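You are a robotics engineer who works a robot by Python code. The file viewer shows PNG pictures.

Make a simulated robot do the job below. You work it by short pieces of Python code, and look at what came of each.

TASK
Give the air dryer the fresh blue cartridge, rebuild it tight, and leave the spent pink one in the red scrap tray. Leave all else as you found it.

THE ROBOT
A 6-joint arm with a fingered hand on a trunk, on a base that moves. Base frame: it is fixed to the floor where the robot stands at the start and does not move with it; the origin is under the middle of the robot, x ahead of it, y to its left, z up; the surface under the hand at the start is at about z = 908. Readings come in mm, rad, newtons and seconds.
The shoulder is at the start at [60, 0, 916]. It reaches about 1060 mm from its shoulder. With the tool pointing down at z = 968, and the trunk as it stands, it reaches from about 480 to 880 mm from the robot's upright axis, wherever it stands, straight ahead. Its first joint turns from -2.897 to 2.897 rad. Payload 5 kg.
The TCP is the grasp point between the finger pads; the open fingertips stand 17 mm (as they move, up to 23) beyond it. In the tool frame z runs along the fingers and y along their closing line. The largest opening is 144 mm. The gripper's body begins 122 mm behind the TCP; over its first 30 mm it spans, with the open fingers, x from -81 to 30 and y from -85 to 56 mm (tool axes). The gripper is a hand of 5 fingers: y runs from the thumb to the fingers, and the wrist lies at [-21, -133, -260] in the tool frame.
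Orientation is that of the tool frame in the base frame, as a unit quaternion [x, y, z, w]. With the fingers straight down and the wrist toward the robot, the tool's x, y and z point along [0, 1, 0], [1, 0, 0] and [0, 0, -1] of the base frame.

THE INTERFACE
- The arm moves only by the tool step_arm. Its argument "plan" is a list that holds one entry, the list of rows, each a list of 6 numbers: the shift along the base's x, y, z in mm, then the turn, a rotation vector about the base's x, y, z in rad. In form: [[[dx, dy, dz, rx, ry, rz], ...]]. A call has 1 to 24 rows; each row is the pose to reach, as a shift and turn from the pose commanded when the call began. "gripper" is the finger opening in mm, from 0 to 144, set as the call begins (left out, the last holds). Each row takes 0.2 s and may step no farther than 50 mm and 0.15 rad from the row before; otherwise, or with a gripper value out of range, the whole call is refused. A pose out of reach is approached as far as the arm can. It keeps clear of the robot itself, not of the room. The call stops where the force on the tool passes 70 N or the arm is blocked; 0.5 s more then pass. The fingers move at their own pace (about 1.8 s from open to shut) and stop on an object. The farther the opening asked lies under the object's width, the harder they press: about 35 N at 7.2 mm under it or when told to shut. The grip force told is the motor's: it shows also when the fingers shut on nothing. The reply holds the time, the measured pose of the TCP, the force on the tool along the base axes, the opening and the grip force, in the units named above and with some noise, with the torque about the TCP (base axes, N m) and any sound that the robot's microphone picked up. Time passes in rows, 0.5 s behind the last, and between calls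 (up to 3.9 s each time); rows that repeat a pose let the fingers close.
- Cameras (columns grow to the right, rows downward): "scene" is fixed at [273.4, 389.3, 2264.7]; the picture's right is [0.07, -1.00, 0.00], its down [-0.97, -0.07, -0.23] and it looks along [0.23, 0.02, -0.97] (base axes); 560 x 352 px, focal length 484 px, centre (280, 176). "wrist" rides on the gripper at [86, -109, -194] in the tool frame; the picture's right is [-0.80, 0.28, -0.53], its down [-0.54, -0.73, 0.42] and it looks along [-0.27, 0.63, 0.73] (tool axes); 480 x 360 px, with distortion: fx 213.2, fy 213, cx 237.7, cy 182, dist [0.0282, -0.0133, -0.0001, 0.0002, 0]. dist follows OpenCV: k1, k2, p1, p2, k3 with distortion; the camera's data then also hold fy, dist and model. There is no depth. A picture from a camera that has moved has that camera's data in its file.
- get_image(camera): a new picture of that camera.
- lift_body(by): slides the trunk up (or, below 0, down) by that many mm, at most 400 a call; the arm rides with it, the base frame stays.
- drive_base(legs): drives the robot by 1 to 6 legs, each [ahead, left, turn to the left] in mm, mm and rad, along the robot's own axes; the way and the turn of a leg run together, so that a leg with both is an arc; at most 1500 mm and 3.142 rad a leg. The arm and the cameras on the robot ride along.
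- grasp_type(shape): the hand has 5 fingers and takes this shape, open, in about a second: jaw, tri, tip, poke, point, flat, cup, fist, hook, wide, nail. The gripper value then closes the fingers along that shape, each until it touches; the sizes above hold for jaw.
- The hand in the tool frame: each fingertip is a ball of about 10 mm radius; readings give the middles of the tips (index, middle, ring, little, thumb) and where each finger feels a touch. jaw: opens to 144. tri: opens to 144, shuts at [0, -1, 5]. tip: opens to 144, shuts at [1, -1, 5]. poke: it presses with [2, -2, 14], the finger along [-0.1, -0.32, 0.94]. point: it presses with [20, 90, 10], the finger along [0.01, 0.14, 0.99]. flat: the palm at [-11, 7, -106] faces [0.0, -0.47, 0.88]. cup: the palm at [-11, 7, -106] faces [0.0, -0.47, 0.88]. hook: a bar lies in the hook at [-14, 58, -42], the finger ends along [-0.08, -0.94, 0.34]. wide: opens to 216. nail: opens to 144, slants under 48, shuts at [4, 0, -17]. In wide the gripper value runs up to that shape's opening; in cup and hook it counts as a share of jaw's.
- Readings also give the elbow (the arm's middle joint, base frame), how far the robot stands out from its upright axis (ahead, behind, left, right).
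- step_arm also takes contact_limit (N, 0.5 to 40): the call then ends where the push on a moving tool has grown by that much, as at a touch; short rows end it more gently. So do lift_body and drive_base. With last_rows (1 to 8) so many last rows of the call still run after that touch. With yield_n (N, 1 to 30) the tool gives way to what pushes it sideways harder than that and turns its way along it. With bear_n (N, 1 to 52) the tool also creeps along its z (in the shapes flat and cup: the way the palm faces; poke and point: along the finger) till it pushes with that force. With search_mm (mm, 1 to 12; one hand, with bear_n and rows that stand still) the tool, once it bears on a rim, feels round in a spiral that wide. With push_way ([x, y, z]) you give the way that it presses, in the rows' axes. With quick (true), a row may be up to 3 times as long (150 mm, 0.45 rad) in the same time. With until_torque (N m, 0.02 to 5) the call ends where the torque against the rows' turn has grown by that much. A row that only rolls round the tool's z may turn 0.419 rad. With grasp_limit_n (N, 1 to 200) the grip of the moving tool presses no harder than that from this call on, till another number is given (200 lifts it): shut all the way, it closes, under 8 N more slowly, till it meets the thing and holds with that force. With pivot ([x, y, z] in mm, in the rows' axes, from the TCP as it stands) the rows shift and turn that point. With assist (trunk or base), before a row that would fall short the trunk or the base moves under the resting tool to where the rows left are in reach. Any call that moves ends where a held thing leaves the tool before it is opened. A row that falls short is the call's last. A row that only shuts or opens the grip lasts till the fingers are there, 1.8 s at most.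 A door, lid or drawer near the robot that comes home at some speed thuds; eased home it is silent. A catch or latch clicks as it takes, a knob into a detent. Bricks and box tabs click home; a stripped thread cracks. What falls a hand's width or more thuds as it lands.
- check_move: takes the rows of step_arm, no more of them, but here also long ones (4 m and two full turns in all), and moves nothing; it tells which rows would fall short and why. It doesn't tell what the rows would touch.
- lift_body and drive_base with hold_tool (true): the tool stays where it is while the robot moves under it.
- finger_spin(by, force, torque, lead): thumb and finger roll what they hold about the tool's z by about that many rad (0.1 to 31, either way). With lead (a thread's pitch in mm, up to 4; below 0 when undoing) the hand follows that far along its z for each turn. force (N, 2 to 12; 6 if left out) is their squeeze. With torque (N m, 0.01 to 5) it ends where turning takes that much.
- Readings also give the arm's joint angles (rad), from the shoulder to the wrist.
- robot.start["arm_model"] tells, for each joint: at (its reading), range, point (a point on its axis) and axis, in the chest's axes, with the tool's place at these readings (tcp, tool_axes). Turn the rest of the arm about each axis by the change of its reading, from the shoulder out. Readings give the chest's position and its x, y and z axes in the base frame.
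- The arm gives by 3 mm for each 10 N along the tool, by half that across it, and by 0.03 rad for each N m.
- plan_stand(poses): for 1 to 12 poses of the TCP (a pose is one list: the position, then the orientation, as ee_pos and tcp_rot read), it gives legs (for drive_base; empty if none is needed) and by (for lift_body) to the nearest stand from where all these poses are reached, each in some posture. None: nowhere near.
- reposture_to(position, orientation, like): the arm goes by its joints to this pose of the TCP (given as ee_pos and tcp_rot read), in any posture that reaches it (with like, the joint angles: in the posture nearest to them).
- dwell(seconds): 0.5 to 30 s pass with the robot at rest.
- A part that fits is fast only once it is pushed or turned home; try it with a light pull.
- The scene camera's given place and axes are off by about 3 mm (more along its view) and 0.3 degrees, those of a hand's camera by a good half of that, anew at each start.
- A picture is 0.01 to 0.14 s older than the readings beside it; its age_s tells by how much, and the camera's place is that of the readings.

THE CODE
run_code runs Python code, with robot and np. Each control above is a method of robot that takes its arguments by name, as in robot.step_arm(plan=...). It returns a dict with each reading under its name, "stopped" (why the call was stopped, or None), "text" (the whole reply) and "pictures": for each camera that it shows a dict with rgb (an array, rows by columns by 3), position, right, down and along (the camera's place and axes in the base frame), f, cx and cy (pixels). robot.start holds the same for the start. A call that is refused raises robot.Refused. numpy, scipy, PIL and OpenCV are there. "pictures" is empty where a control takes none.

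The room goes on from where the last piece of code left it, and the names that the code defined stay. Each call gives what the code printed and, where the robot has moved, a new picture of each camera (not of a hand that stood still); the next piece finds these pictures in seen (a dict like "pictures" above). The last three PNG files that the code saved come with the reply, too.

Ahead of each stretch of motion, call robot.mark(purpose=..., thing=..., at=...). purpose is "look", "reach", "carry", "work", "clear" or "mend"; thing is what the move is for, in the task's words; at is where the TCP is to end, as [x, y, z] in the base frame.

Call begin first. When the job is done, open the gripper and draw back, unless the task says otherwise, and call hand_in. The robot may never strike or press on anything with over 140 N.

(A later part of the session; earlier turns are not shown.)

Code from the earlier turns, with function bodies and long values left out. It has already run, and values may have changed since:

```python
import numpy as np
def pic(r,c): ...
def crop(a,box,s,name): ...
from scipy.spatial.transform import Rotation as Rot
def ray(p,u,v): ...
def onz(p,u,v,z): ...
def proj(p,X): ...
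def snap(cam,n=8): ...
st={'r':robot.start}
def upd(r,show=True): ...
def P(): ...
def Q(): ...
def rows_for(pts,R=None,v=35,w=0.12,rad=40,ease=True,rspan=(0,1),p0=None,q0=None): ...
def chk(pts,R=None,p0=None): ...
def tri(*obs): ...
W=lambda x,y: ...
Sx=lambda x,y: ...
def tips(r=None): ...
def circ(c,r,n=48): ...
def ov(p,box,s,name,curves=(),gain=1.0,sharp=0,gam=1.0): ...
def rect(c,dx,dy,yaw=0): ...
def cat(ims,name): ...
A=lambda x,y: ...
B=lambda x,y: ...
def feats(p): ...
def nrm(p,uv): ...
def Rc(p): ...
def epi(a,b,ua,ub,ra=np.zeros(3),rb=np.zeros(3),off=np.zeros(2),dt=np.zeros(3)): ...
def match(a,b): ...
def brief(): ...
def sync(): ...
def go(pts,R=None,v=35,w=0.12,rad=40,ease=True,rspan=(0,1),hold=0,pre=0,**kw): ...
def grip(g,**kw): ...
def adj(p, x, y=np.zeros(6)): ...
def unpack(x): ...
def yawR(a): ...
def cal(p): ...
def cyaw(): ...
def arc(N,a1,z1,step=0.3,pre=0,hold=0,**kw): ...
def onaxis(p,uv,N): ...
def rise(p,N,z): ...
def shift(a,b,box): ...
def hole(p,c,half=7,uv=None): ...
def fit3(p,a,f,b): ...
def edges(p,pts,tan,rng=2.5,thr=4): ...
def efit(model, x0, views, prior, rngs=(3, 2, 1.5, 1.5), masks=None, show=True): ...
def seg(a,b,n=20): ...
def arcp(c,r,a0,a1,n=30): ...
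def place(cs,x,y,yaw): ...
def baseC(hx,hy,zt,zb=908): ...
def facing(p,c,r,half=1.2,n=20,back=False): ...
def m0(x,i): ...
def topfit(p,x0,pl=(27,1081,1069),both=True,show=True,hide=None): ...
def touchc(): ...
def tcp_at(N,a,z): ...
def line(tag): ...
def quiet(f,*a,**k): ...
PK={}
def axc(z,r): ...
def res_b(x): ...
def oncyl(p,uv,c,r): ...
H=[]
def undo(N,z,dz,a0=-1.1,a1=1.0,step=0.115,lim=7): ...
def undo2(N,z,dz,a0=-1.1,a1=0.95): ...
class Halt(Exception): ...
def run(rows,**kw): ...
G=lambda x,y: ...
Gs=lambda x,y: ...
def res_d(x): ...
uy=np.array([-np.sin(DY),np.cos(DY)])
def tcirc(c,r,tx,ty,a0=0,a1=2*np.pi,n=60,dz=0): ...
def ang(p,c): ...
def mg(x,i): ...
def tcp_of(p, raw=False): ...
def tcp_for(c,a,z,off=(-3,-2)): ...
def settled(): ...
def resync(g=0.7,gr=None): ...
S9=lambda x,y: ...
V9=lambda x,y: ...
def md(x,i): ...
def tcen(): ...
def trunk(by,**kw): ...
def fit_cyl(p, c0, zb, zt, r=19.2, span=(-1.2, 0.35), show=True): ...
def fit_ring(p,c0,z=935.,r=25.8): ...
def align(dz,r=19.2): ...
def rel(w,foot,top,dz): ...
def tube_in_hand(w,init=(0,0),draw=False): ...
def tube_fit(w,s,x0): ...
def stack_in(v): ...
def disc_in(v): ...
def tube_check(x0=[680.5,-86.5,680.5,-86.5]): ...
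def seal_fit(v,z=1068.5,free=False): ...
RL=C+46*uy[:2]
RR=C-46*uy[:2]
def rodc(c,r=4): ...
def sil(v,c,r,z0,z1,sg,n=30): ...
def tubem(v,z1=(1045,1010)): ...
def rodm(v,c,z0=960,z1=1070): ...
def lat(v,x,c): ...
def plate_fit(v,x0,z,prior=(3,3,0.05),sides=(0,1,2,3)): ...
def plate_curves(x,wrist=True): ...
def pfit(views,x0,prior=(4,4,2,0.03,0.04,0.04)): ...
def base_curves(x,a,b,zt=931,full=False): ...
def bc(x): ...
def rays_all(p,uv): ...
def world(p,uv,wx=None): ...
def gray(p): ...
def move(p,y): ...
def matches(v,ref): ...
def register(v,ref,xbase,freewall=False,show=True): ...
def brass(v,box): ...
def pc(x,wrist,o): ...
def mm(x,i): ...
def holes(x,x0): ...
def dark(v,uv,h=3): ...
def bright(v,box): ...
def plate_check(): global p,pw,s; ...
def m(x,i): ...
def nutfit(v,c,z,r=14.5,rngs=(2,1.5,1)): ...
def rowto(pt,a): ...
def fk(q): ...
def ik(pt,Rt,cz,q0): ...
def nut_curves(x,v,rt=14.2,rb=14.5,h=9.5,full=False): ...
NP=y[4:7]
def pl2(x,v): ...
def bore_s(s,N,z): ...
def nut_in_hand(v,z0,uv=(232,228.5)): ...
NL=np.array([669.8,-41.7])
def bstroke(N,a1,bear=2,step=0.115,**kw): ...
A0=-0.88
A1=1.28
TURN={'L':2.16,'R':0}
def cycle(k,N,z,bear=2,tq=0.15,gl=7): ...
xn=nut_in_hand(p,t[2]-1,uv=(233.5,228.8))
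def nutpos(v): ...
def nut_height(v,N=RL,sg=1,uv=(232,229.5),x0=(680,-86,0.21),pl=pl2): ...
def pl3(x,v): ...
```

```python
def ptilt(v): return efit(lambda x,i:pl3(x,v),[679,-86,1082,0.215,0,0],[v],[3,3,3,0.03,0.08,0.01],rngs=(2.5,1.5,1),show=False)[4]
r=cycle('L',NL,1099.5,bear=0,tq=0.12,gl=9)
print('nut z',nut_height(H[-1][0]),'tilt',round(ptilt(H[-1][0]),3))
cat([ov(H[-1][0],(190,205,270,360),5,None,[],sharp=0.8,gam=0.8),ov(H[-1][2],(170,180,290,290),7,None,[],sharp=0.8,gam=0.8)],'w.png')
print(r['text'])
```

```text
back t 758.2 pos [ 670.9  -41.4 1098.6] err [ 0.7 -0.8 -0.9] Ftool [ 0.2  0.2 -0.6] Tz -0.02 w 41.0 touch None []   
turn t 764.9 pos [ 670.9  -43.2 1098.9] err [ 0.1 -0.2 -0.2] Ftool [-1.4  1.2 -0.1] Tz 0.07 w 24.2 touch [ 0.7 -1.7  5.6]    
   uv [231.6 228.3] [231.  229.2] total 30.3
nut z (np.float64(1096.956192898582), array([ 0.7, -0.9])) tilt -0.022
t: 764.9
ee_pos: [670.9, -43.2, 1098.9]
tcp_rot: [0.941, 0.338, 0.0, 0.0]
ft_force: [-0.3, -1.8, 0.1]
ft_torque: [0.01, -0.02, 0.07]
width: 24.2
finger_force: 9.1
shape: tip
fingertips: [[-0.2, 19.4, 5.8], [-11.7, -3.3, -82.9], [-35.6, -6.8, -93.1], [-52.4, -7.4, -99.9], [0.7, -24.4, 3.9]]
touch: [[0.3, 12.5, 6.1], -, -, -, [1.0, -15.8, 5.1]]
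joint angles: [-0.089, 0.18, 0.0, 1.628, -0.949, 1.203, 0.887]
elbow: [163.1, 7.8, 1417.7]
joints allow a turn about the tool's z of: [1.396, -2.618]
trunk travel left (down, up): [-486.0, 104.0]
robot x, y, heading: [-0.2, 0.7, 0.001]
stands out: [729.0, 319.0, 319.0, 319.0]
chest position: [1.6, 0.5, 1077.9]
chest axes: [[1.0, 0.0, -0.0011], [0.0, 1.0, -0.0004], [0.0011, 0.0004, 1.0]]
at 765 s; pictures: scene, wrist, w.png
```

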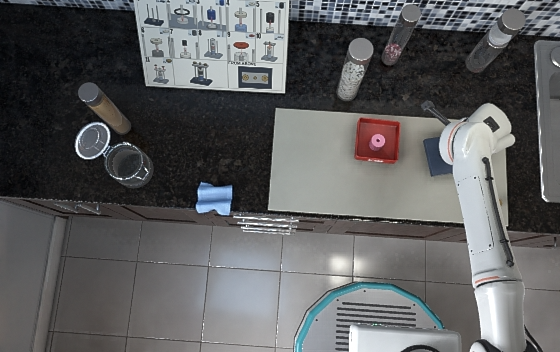

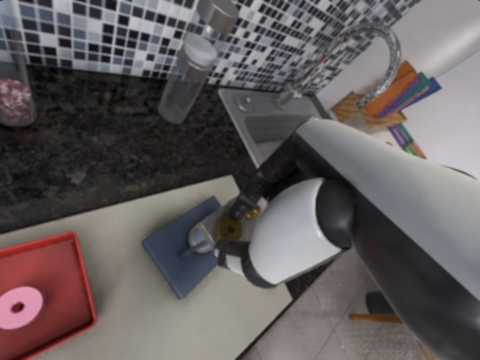

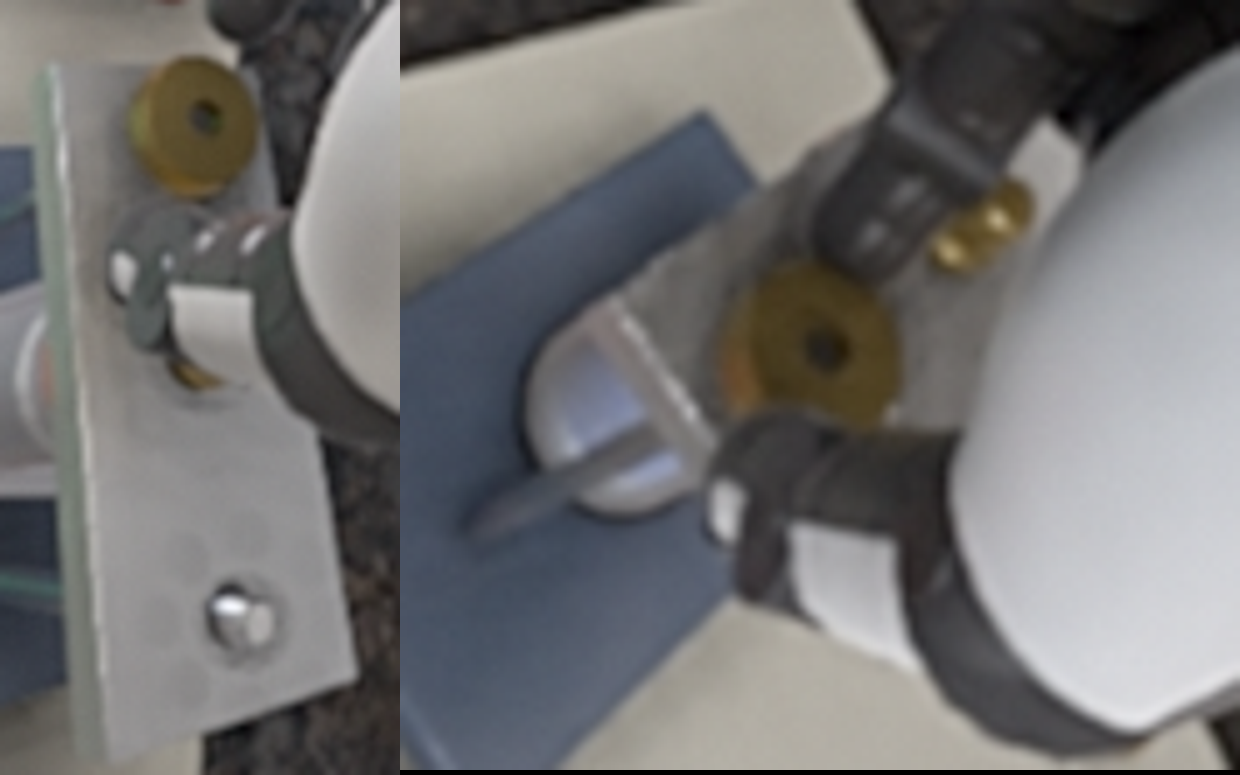

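```python
c=cal(snap('wrist',12))
cat([ov(v,(180,185,280,270),5,None,[],sharp=0.8,gam=0.7) for v in (H[-4][2],H[-3][2],H[-2][2],c)],'w.png')
cat([ov(H[i][0],(215,312,260,357),11,None,[],sharp=0.8,gam=0.8) for i in (-4,-3,-2,-1)],'w2.png')
for i in (-6,-5,-4,-3,-2,-1):
    v=H[i][2]; ref=H[-7][2]
    print(i,'base',shift(ref,v,(140,225,185,300)),'near end',shift(ref,v,(200,215,216,240)),'fitting',shift(ref,v,(243,203,262,222)),'far corner',shift(ref,v,(252,193,272,206)),'nut',shift(ref,v,(218,218,244,238)))
for i in (-4,-3,-2,-1):
    v=H[i][0]; efit(lambda x,i:pl3(x,v),[679,-86,1082,0.215,-0.01,0],[v],[3,3,3,0.03,0.08,0.01],rngs=(2.5,1.5,1))
```

```text
-6 base [-0.07999999821186066, 0.4099999964237213] near end [-0.3100000023841858, 0.46000000834465027] fitting [-0.0, 0.38999998569488525] far corner [-0.03999999910593033, 0.20000000298023224] nut [-0.3700000047683716, 0.4000000059604645]
-5 base [-0.18000000715255737, -0.5799999833106995] near end [-0.029999999329447746, -0.3499999940395355] fitting [0.1599999964237213, -0.3799999952316284] far corner [-0.009999999776482582, 0.029999999329447746] nut [-0.27000001072883606, -0.30000001192092896]
-4 base [0.5, -0.699999988079071] near end [0.2199999988079071, -0.2800000011920929] fitting [0.3199999928474426, -0.699999988079071] far corner [-0.23000000417232513, -0.09000000357627869] nut [-0.1899999976158142, -0.5400000214576721]
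-3 base [0.009999999776482582, 0.3400000035762787] near end [-0.11999999731779099, 0.03999999910593033] fitting [0.11999999731779099, -0.25] far corner [-0.33000001311302185, 0.009999999776482582] nut [-0.5600000023841858, 0.07000000029802322]
-2 base [-0.14000000059604645, 0.18000000715255737] near end [-0.6200000047683716, 1.159999966621399] fitting [0.23000000417232513, 0.6899999976158142] far corner [0.05999999865889549, 0.18000000715255737] nut [-0.7300000190734863, 0.41999998688697815]
-1 base [-0.029999999329447746, -0.12999999523162842] near end [-0.8700000047683716, 0.9700000286102295] fitting [0.23000000417232513, 0.4099999964237213] far corner [-0.019999999552965164, 0.17000000178813934] nut [-1.2799999713897705, 0.1899999976158142]
fit [678.392, -86.039, 1082.62, 0.216, 0.007, 0.003] n [106] med px 0.12
fit [678.473, -87.083, 1081.086, 0.216, 0.005, 0.004] n [103] med px 0.1
fit [679.891, -86.473, 1083.0, 0.222, 0.007, 0.004] n [104] med px 0.11
fit [679.113, -87.188, 1082.402, 0.227, -0.022, -0.002] n [106] med px 0.09
at 765 s; pictures: w.png, w2.png
```

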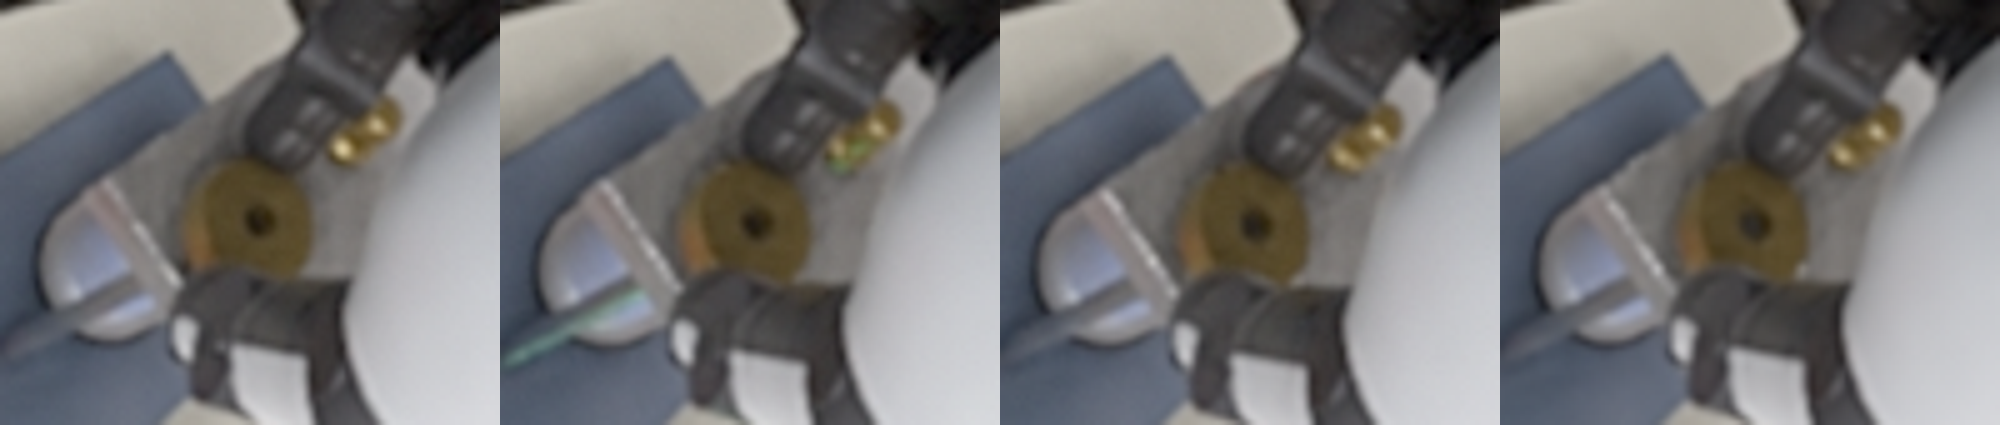

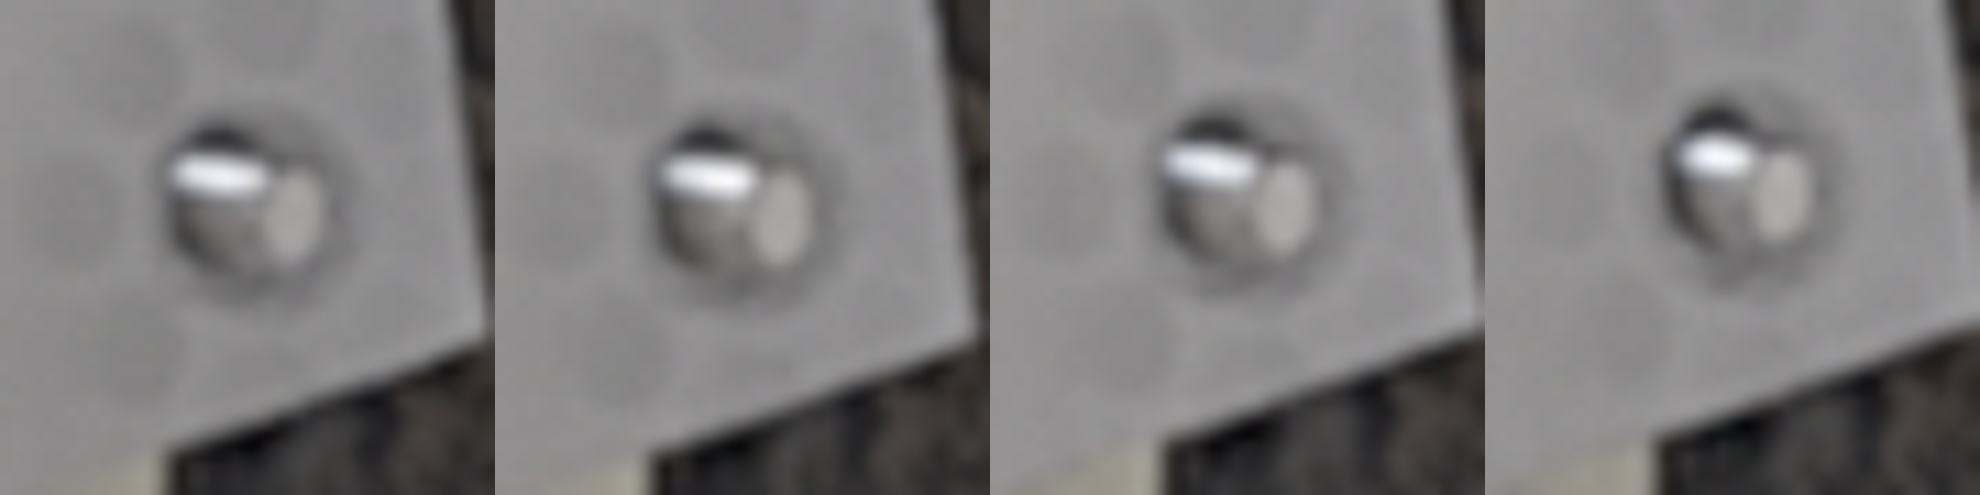

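```python
robot.mark(purpose='mend',thing='left brass nut: ease back so the top plate lies level',at=[670.2,-40.6,1099.6])
r=quiet(arc,NL,A1,1099.6,step=0.115); line('undo'); TURN['L']-=2.16
c=cal(snap('wrist',8)); print('tilt',round(ptilt(c),3),nut_height(c))
cat([ov(v,(215,312,260,357),11,None,[],sharp=0.8,gam=0.8) for v in (H[-2][0],H[-1][0],c)],'w.png')
```

```text
undo t 770.2 pos [ 669.4  -39.5 1100.1] err [-0.8  1.1  0.5] Ftool [-0.8 -1.  -2.7] Tz -0.03 w 24.7 touch [ 0.6 -1.5  5.8]    
tilt -0.026 (np.float64(1094.9630653755983), array([ 0.4, -0.7]))
at 770 s; pictures: scene, wrist, w.png
```

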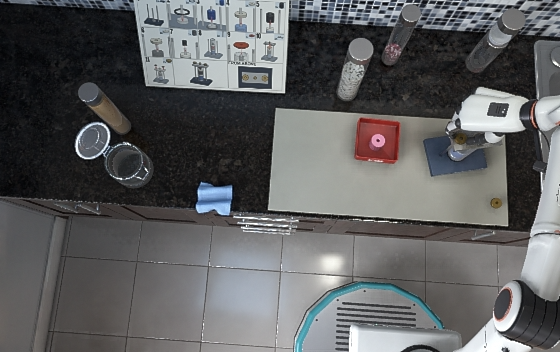

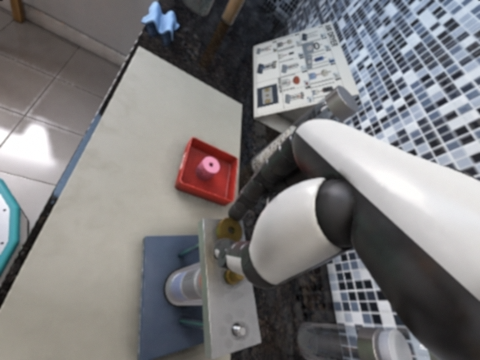

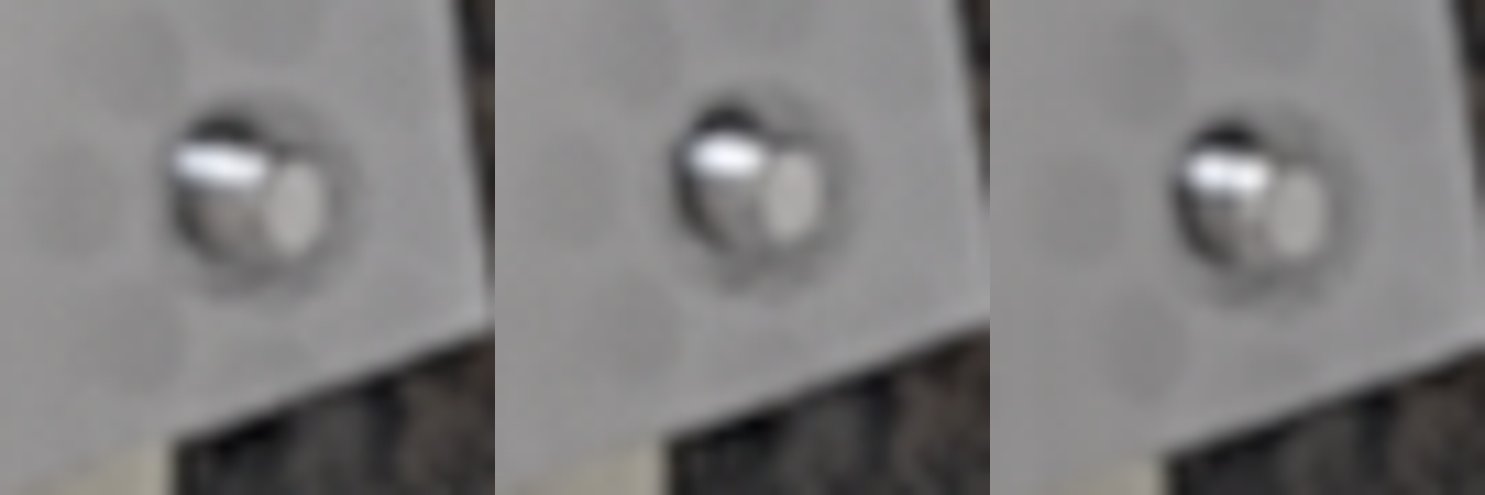

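```python
r=quiet(arc,NL,A0,1099.4,step=0.21,pre=1,gripper=41); line('back')
assert np.linalg.norm(r['ft_force'])<3
r=quiet(arc,NL,A1,1099.9,step=0.115,pre=1,gripper=0,grasp_limit_n=8); line('undo'); TURN['L']-=2.16
c=cal(snap('wrist',8)); print('tilt',round(ptilt(c),3),nut_height(c))
cat([ov(v,(215,312,260,357),11,None,[],sharp=0.8,gam=0.8) for v in (H[-2][0],H[-1][0],c)],'w.png')
```

```text
back t 774.3 pos [ 670.2  -43.  1099.1] err [-0.6  0.  -0.3] Ftool [-0.6  0.9 -0.5] Tz -0.02 w 42.2 touch None []   
undo t 781.0 pos [ 670.9  -41.  1100.4] err [ 0.7 -0.4  0.5] Ftool [ 0.2 -2.  -1. ] Tz -0.03 w 22.3 touch [ 0.3 -2.4  5.9]    
tilt -0.011 (np.float64(1095.2124026105882), array([-0.3,  0.5]))
at 781 s; pictures: scene, wrist, w.png
```

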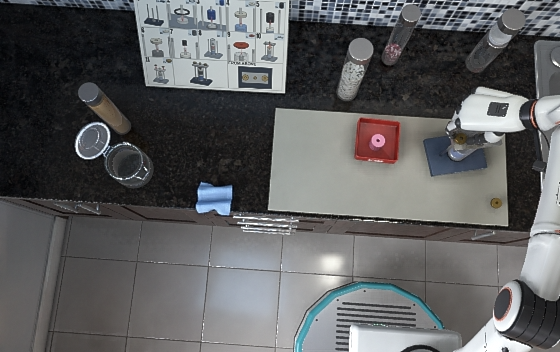

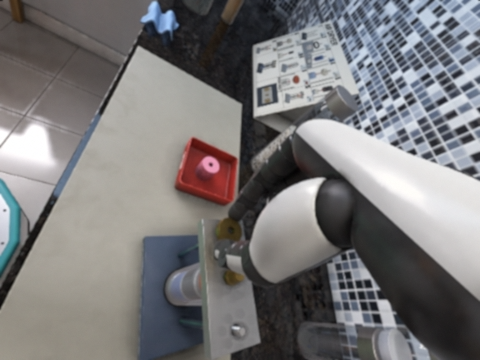

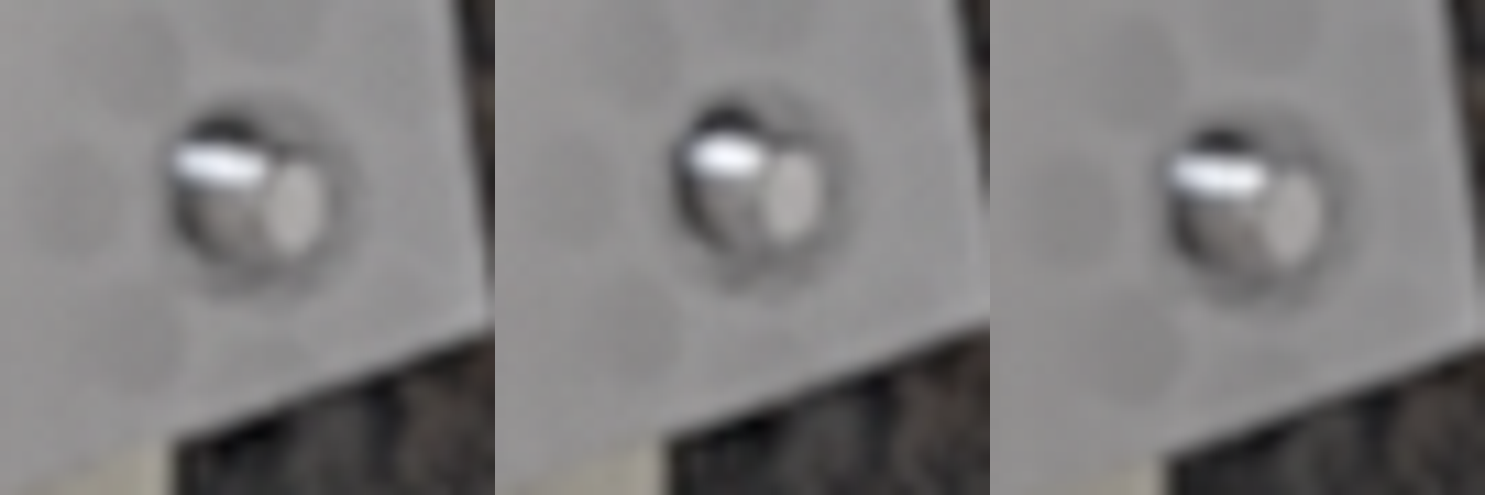

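```python
pts=[[*st['cp'][:2],1140],[590,-125,1138],[547.6,-201.8,1065],[547.6,-201.8,948]]
rows=rows_for(pts,yawR(0),32,0.12,35,True,(0.1,0.85),p0=st['cp'],q0=st['cq'])
print(len(rows),robot.check_move(plan=[rows+[rowto([547.6,-201.8,926],0)]])['text'])
robot.mark(purpose='clear',thing='left brass nut',at=[670,-40.6,1130])
r=grip(44); line('open')
robot.mark(purpose='reach',thing='right brass nut',at=[547.6,-201.8,926.7])
r=go(pts,yawR(0),v=32,rad=35,rspan=(0.1,0.85))
p=cal(snap('wrist',8)); t,Rt=tcp_of(p); print(t)
x,k=nutfit(p,[546,-202],924,rngs=(2.5,1.5,1)); print(x,'in tool',Rt.inv().apply(np.r_[x[:2],924]-t))
cat([ov(p,(170,195,275,285),10,None,k,sharp=0.8,gam=0.8)],'w.png')
ov(cal(snap('wrist',12)),(150,0,380,150),7,'w2.png',[],sharp=1.0,gam=0.8)
```

```text
19 every row is in reach
fingertips at the last pose, as now bent (base frame): [[568.0, -201.0, 920.0], [545.0, -214.0, 1010.0], [542.0, -237.0, 1019.0], [541.0, -255.0, 1026.0], [523.0, -202.0, 921.0]]
t 782.7 pos [ 671.   -40.9 1100.5] err [ 0.8 -0.3  0.6] rv [0.0, 0.0, 1.272] F [-0.14, -0.3, 0.37] T [0.0, 0.0, -0.01] w 41.4 gf 0.1 touch []  {}
open t 782.7 pos [ 671.   -40.9 1100.5] err [ 0.8 -0.3  0.6] Ftool [-0.1  0.  -0.2] Tz -0.01 w 41.4 touch None []   
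t 786.9 pos [ 545.8 -205.3  947.5] err [-1.8 -3.5 -0.5] rv [0.001, -0.001, 0.0] F [0.9, 0.1, -0.4] T [0.02, -0.05, -0.01] w 41.4 gf 0.0 touch []  {}
[ 546.1 -203.8  949.1]
[ 544.6 -202.3   14.2] in tool [ 1.4 -1.6 25.1]
at 787 s; pictures: scene, wrist, w.png, w2.png
```

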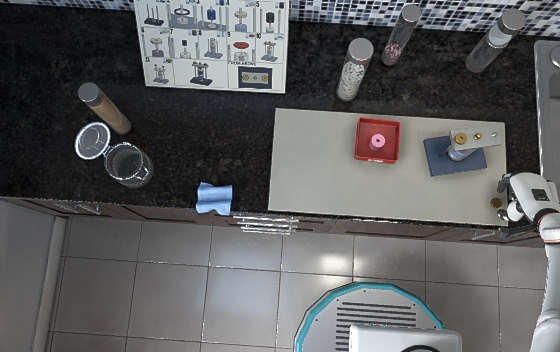

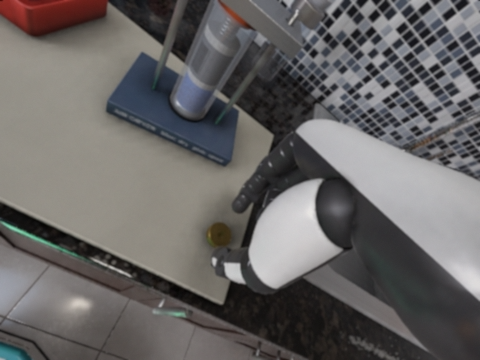

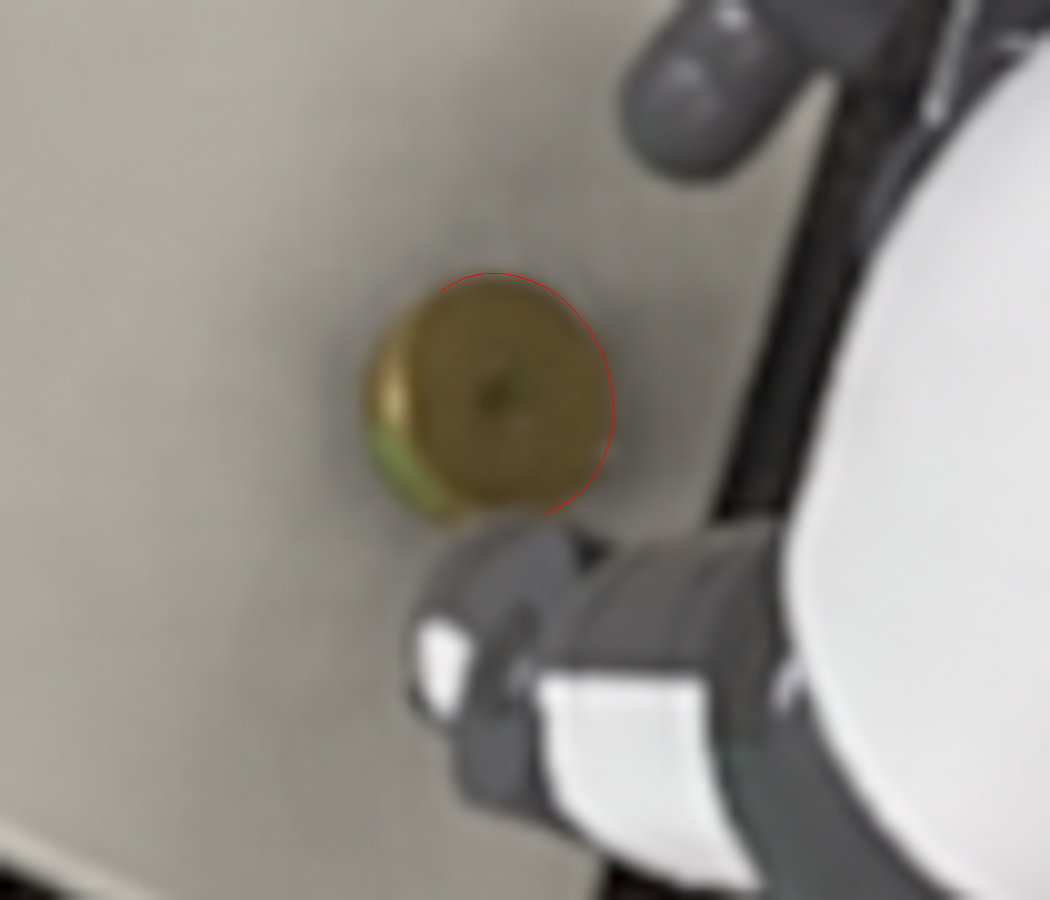

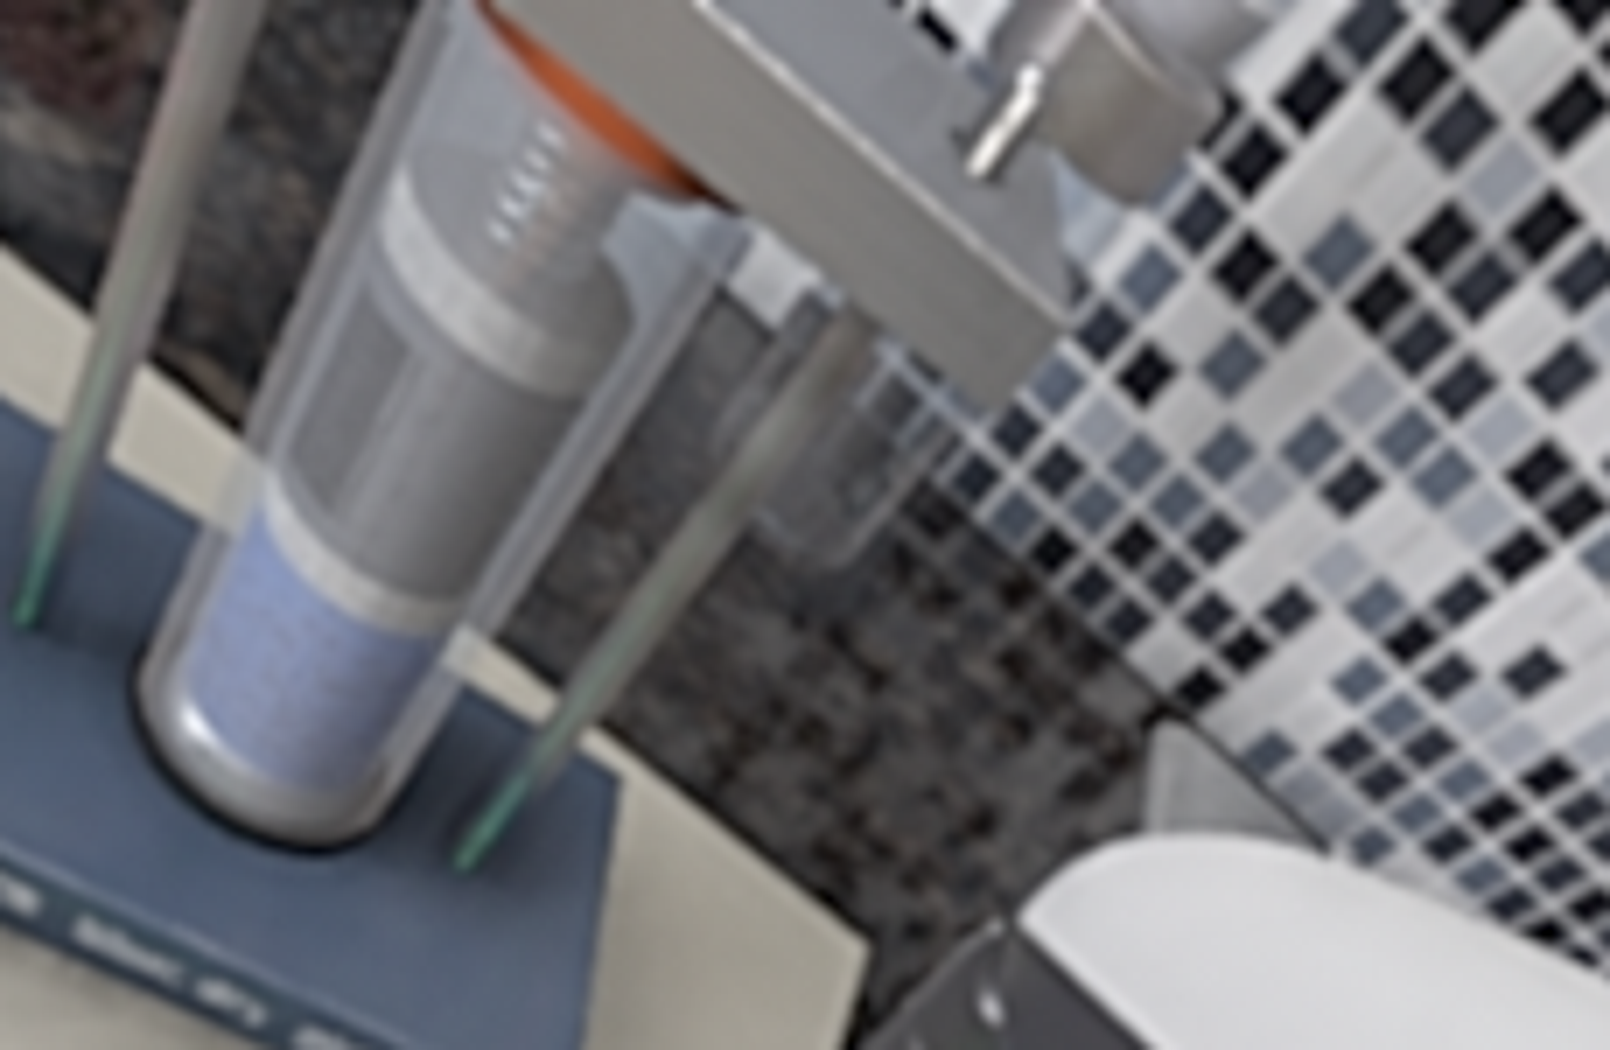

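```python
r=go([st['cp']+[0,1.4,-21.6]],v=9)
p=cal(snap('wrist',6)); t,Rt=tcp_of(p); x,k=nutfit(p,[545,-202],924,rngs=(2.5,1.5,1)); e=Rt.inv().apply(np.r_[x[:2],924]-t); print(t,'in tool',e)
assert abs(e[0])<2.5 and abs(e[1]+1.5)<3 and t[2]<928.5
r=grip(0,grasp_limit_n=7)
p=cal(snap('wrist',8)); t,Rt=tcp_of(p); print(t,touchc()); PK['nutR_grasp']=p
xn=nut_in_hand(p,924)
ov(p,(195,200,265,265),10,'w.png',nut_curves(xn,p,*NP),sharp=0.8,gam=0.7)
```

```text
t 788.0 pos [ 545.9 -199.4  926.9] err [-1.7  1.   0.5] rv [0.0, -0.003, 0.0] F [-0.3, -0.1, 0.3] T [-0.02, 0.01, -0.01] w 41.4 gf 0.1 touch []  {}
[ 546.8 -199.3  926. ] in tool [-2.8 -3.3  2. ]
Traceback (most recent call last):
  File "code159", line 3, in <module>
    assert abs(e[0])<2.5 and abs(e[1]+1.5)<3 and t[2]<928.5
           ^^^^^^^^^^^^^^^^^^^^^^^^^^^^^^^^^^^^^^^^^^^^^^^^
AssertionError
at 788 s; pictures: scene, wrist
```

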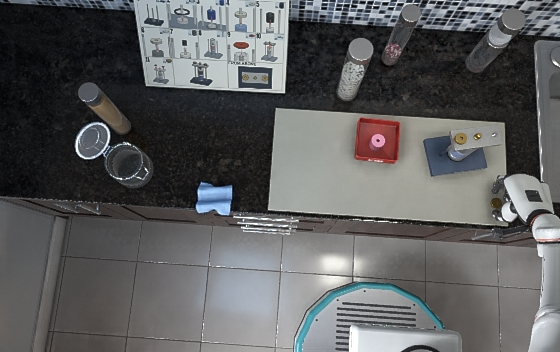

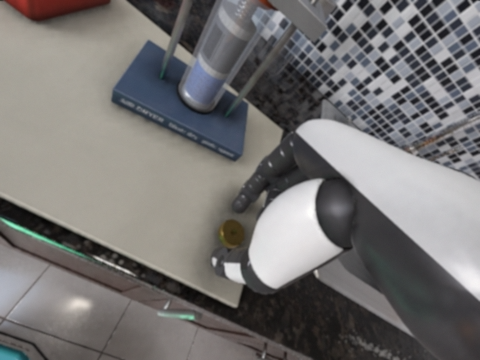

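```python
r=run([[-1.0,-1.9,0.2,0,0,0]]*2+[[-1.0,-1.9,0.2,0,0,0]]*7,gripper=0,grasp_limit_n=7)
p=cal(snap('wrist',8)); t,Rt=tcp_of(p); print(t,touchc()); PK['nutR_grasp']=p
xn=nut_in_hand(p,924)
ov(p,(195,200,265,265),10,'w.png',nut_curves(xn,p,*NP),sharp=0.8,gam=0.7)
```

```text
t 790.3 pos [ 546.1 -201.8  926. ] err [-0.5  0.5 -0.6] rv [0.0, -0.003, 0.0] F [0.02, -0.04, 0.21] T [0.04, -0.01, -0.02] w 23.6 gf 8.0 touch [(0, [-0.5, 15.3, 5.5]), (4, [0.1, -14.0, 3.8])]  {}
[ 546.  -200.9  925.9] (array([-0.2,  0.7,  4.7]), array([ 546.8, -202. ,  921.4]))
fit [546.162, -200.865, 924.818, -0.014, 0.096] n [75] med px 0.14
  in tool [0.1 0.1 1.1] tilt in tool [10. -1.  0.]
at 790 s; pictures: scene, wrist, w.png
```

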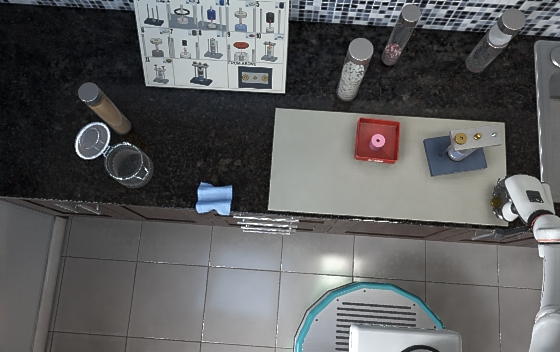

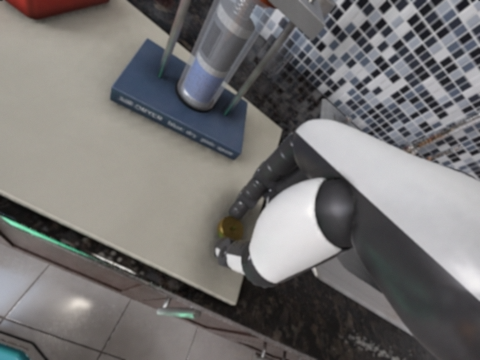

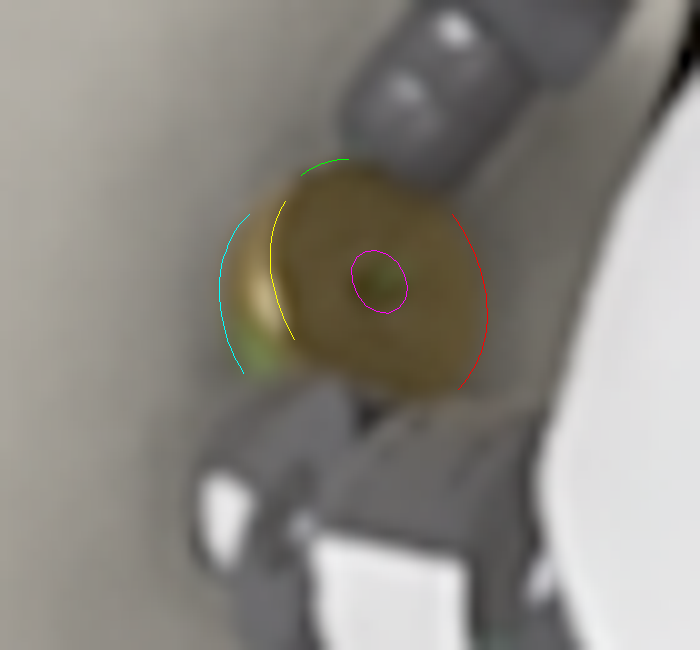

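```python
robot.mark(purpose='carry',thing='right brass nut onto its rod',at=[689.4,-130.8,1102])
r=go([[546,-202,1070],[600,-178,1137],[675,-138,1137],[689.3,-130.9,1124]],yawR(A1),v=28,w=0.12,rad=45,rspan=(0.15,0.95),hold=1)
p=cal(snap('wrist',12)); s=cal(snap('scene',24)); t,Rt=tcp_of(p); print(t)
xn=nut_in_hand(p,t[2]-1.5)
cat([ov(p,(165,130,275,285),6,None,[circ([*RR,1081],4.4),circ([*RR,1091],3)],sharp=0.8,gam=0.8),ov(s,(455,105,520,165),15,None,[seg([*RR,1081],[*RR,xn[2]])],sharp=0.5,gam=0.8)],'w.png')
```

```text
t 794.6 pos [ 688.3 -131.  1123.5] err [-1.  -0.1 -0.5] rv [-0.002, 0.005, 1.278] F [0.3, 0.3, -1.3] T [0.05, 0.05, -0.01] w 22.3 gf 7.3 touch [(0, [-0.3, 13.8, 5.5]), (4, [0.6, -15.4, 5.4])]  {}
[ 689.1 -130.6 1124.4]
fit [689.666, -131.77, 1122.234, 0.067, -0.007] n [77] med px 0.23
  in tool [-0.8 -1.   2.2] tilt in tool [-7.  1. -0.]
at 795 s; pictures: scene, wrist, w.png
```

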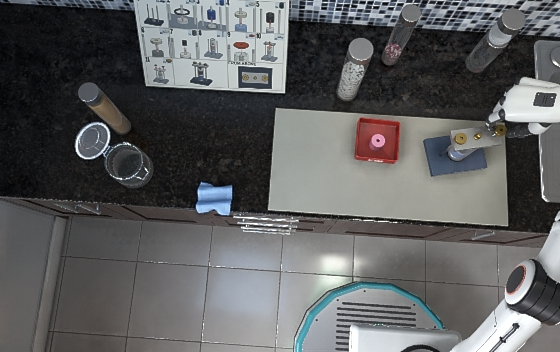

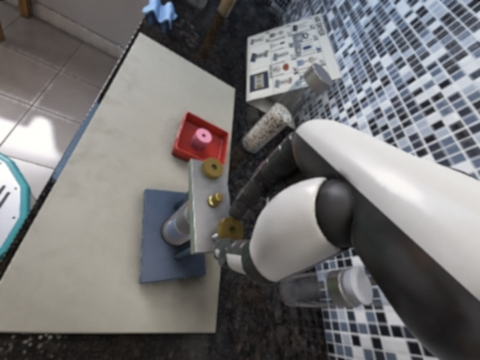

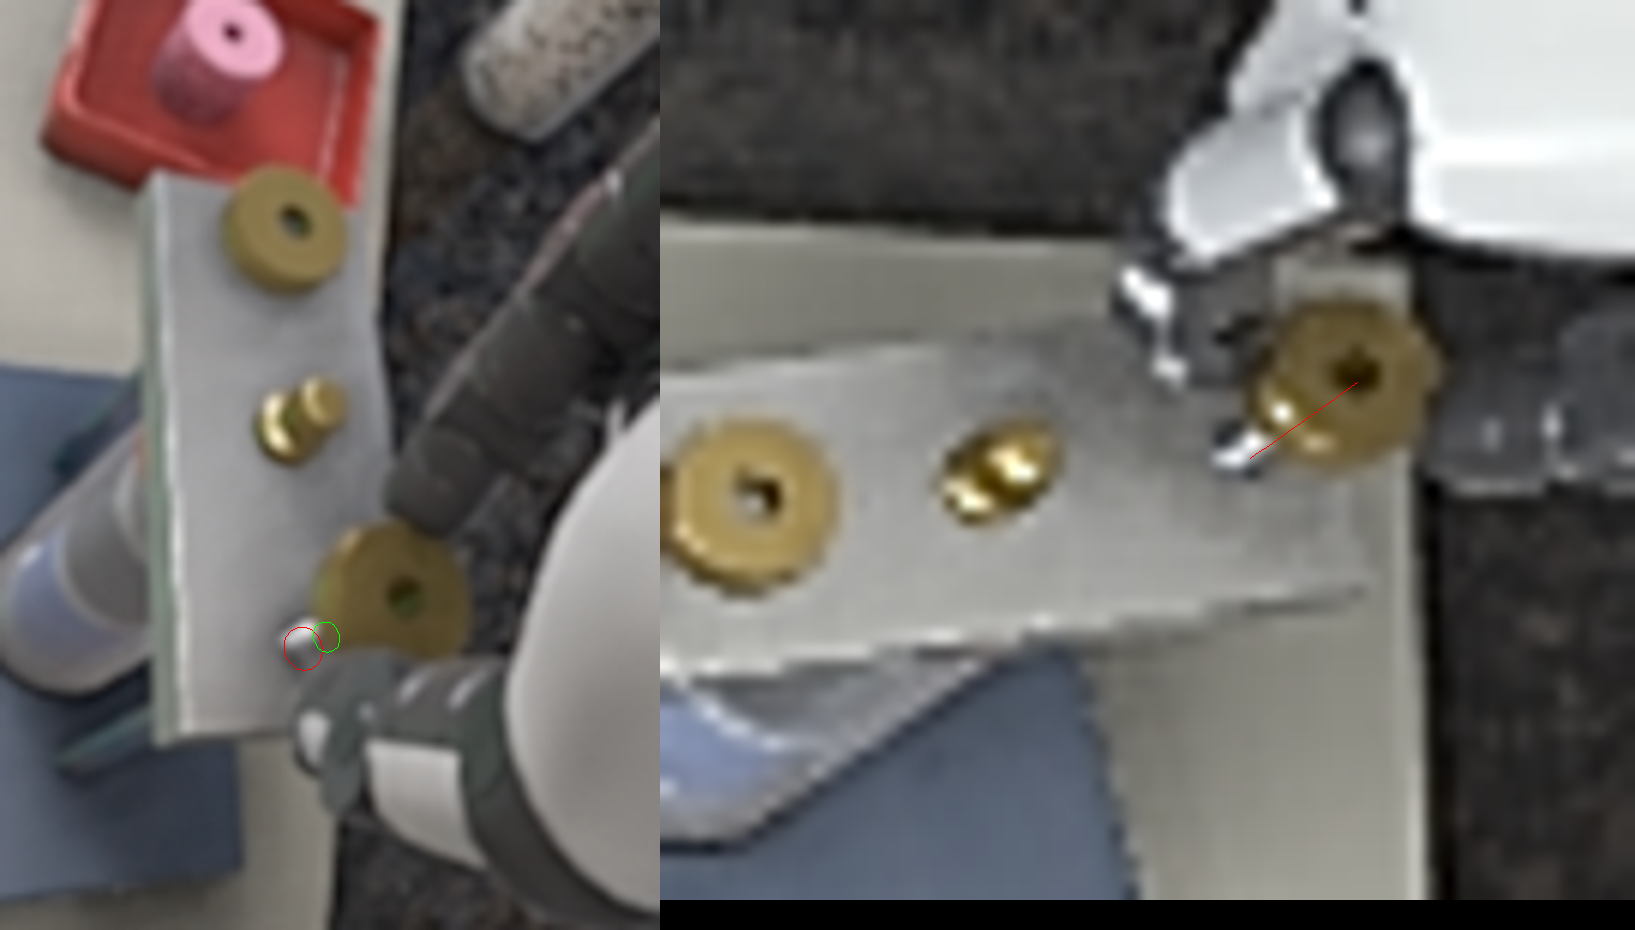

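```python
def pl4(x,v):
    Rp=Rot.from_rotvec([0,0,x[2]]); c=np.array([x[0],x[1],1081]); T=lambda q:Rp.apply(q)+c; a,b=27.4,62
    return [T(q) for q in [seg([-a,b-3,0],[-a,-b+3,0],50),seg([-a+3,b,0],[-10,b,0],12),seg([a,30,0],[a,0,0],25),seg([-a+3,-b,0],[-3,-b,0],15)]]
def right_check(p,s):
    t,Rt=tcp_of(p); xn=nut_in_hand(p,t[2]-1.8)
    xp=efit(lambda x,i:pl4(x,p),[679,-86,0.215],[p],[3,3,0.03],rngs=(2.5,1.5,1)); u_=np.array([-np.sin(xp[2]),np.cos(xp[2])]); HL=xp[:2]+46*u_; HR=xp[:2]-46*u_
    xl=efit(lambda x,i:nut_curves([x[0],x[1],1096.7,0,0],p,*NP,True),HL,[p],[3,3],rngs=(2,1.5,1),show=False)
    print('wrist: HL',HL,'left nut',xl,'HR',HR,'rod from left nut',xl-92*uy[:2],'bore',xn[:3])
    bl=bore_s(s,RL+[1,0.5],1096.7); xs_,_=nutfit(s,RL+[1,0.5],1096.7,rngs=(1.5,1)); br=bore_s(s,RR+[0.5,0.5],xn[2]); print('scene: left bore',bl,'left rim',xs_,'rod from left',xs_[:2]-92*uy[:2],'bore',br)
    return xn,HR
xn,HR=right_check(p,s)
cat([ov(p,(200,212,250,252),20,None,[circ([*HR,1081],4.4),circ([*HR,1091],3),seg([*HR,1081],[*HR,xn[2]])]+nut_curves(xn,p,*NP),sharp=0.7,gam=0.8),ov(s,(487,121,511,143),36,None,[circ([*RR,1081],4.4),circ([*RR,1091],3),seg([*RR,1081],[*RR,xn[2]])],sharp=0.4,gam=0.8)],'w.png')
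```

```text
fit [689.769, -131.711, 1121.977, 0.076, -0.014] n [75] med px 0.22
  in tool [-0.9 -0.9  2.4] tilt in tool [-8.  1.  0.]
fit [679.778, -86.005, 0.212] n [84] med px 0.23
wrist: HL [670.1 -41. ] left nut [669.4 -41.7] HR [ 689.5 -131. ] rod from left nut [ 689.  -131.6] bore [ 689.8 -131.7 1122. ]
scene: left bore [ 672.1  -42.5 1096.7] left rim [670.6 -40.5  15.2] rod from left [ 690.2 -130.4] bore [ 691.3 -131.5 1122. ]
at 795 s; pictures: w.png
```

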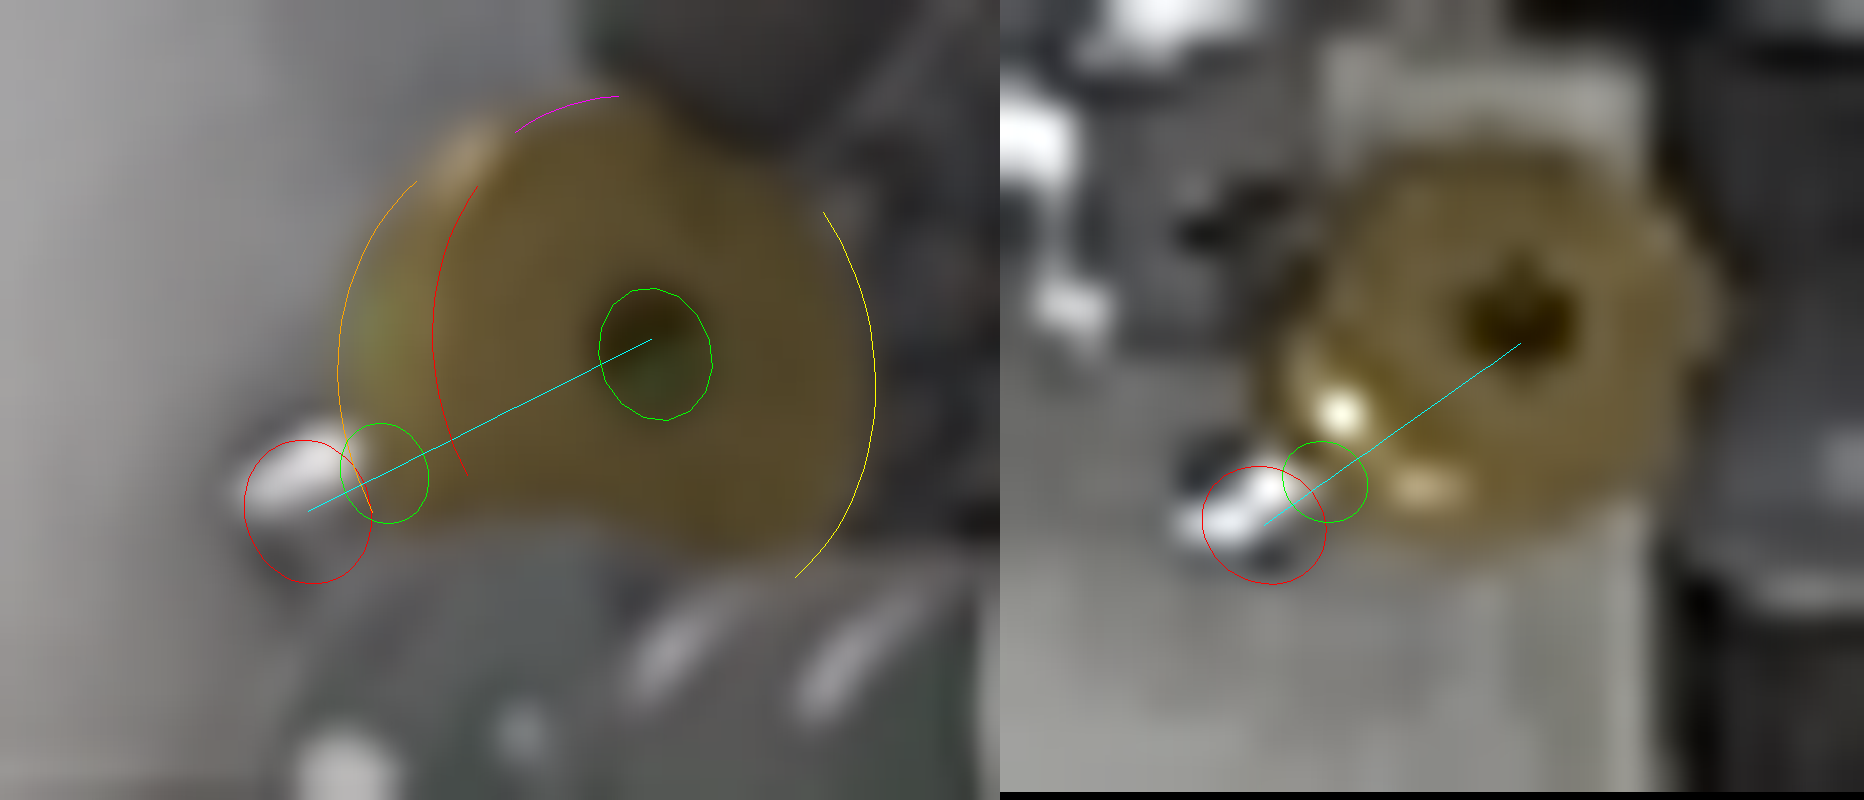

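```python
cp0=st['cp'].copy(); cq0=st['cq']
r=trunk(-24,contact_limit=2)
if r['stopped']: sync()
p=cal(snap('wrist',12)); s=cal(snap('scene',24)); t,Rt=tcp_of(p); print(t)
xn,HR=right_check(p,s)
cat([ov(p,(200,212,250,252),20,None,[circ([*HR,1081],4.4),circ([*HR,1091],3),seg([*HR,1081],[*HR,xn[2]])]+nut_curves(xn,p,*NP),sharp=0.7,gam=0.8),ov(s,(487,121,511,143),36,None,[circ([*RR,1081],4.4),circ([*RR,1091],3),seg([*RR,1081],[*RR,xn[2]])],sharp=0.4,gam=0.8)],'w.png')
```

```text
trunk t 796.6 dz -18.7 pos [ 690.7 -130.9 1103.5] moved [  2.4   0.1 -20. ] F [-1.3, 0.4, 0.1] w 21.7 gf 7.2 touch [(0, [-0.1, 14.1, 5.8]), (4, [-0.2, -15.2, 4.7])] the force on the tool changed by as much as was asked; the commanded pose is now the measured one [-467.0, 123.0]
[ 689.8 -130.3 1104.5]
fit [689.57, -131.505, 1102.974, 0.047, 0.018] n [72] med px 0.2
  in tool [-0.1 -1.2  1.5] tilt in tool [-4.  3. -0.]
fit [680.5, -85.325, 0.206] n [76] med px 0.2
wrist: HL [671.1 -40.3] left nut [670.  -40.2] HR [ 689.9 -130.4] rod from left nut [ 689.5 -130.1] bore [ 689.6 -131.5 1103. ]
scene: left bore [ 672.2  -42.4 1096.7] left rim [670.5 -40.4  15.3] rod from left [ 690.  -130.3] bore [ 691.  -129.8 1103. ]
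at 797 s; pictures: scene, wrist, w.png
```

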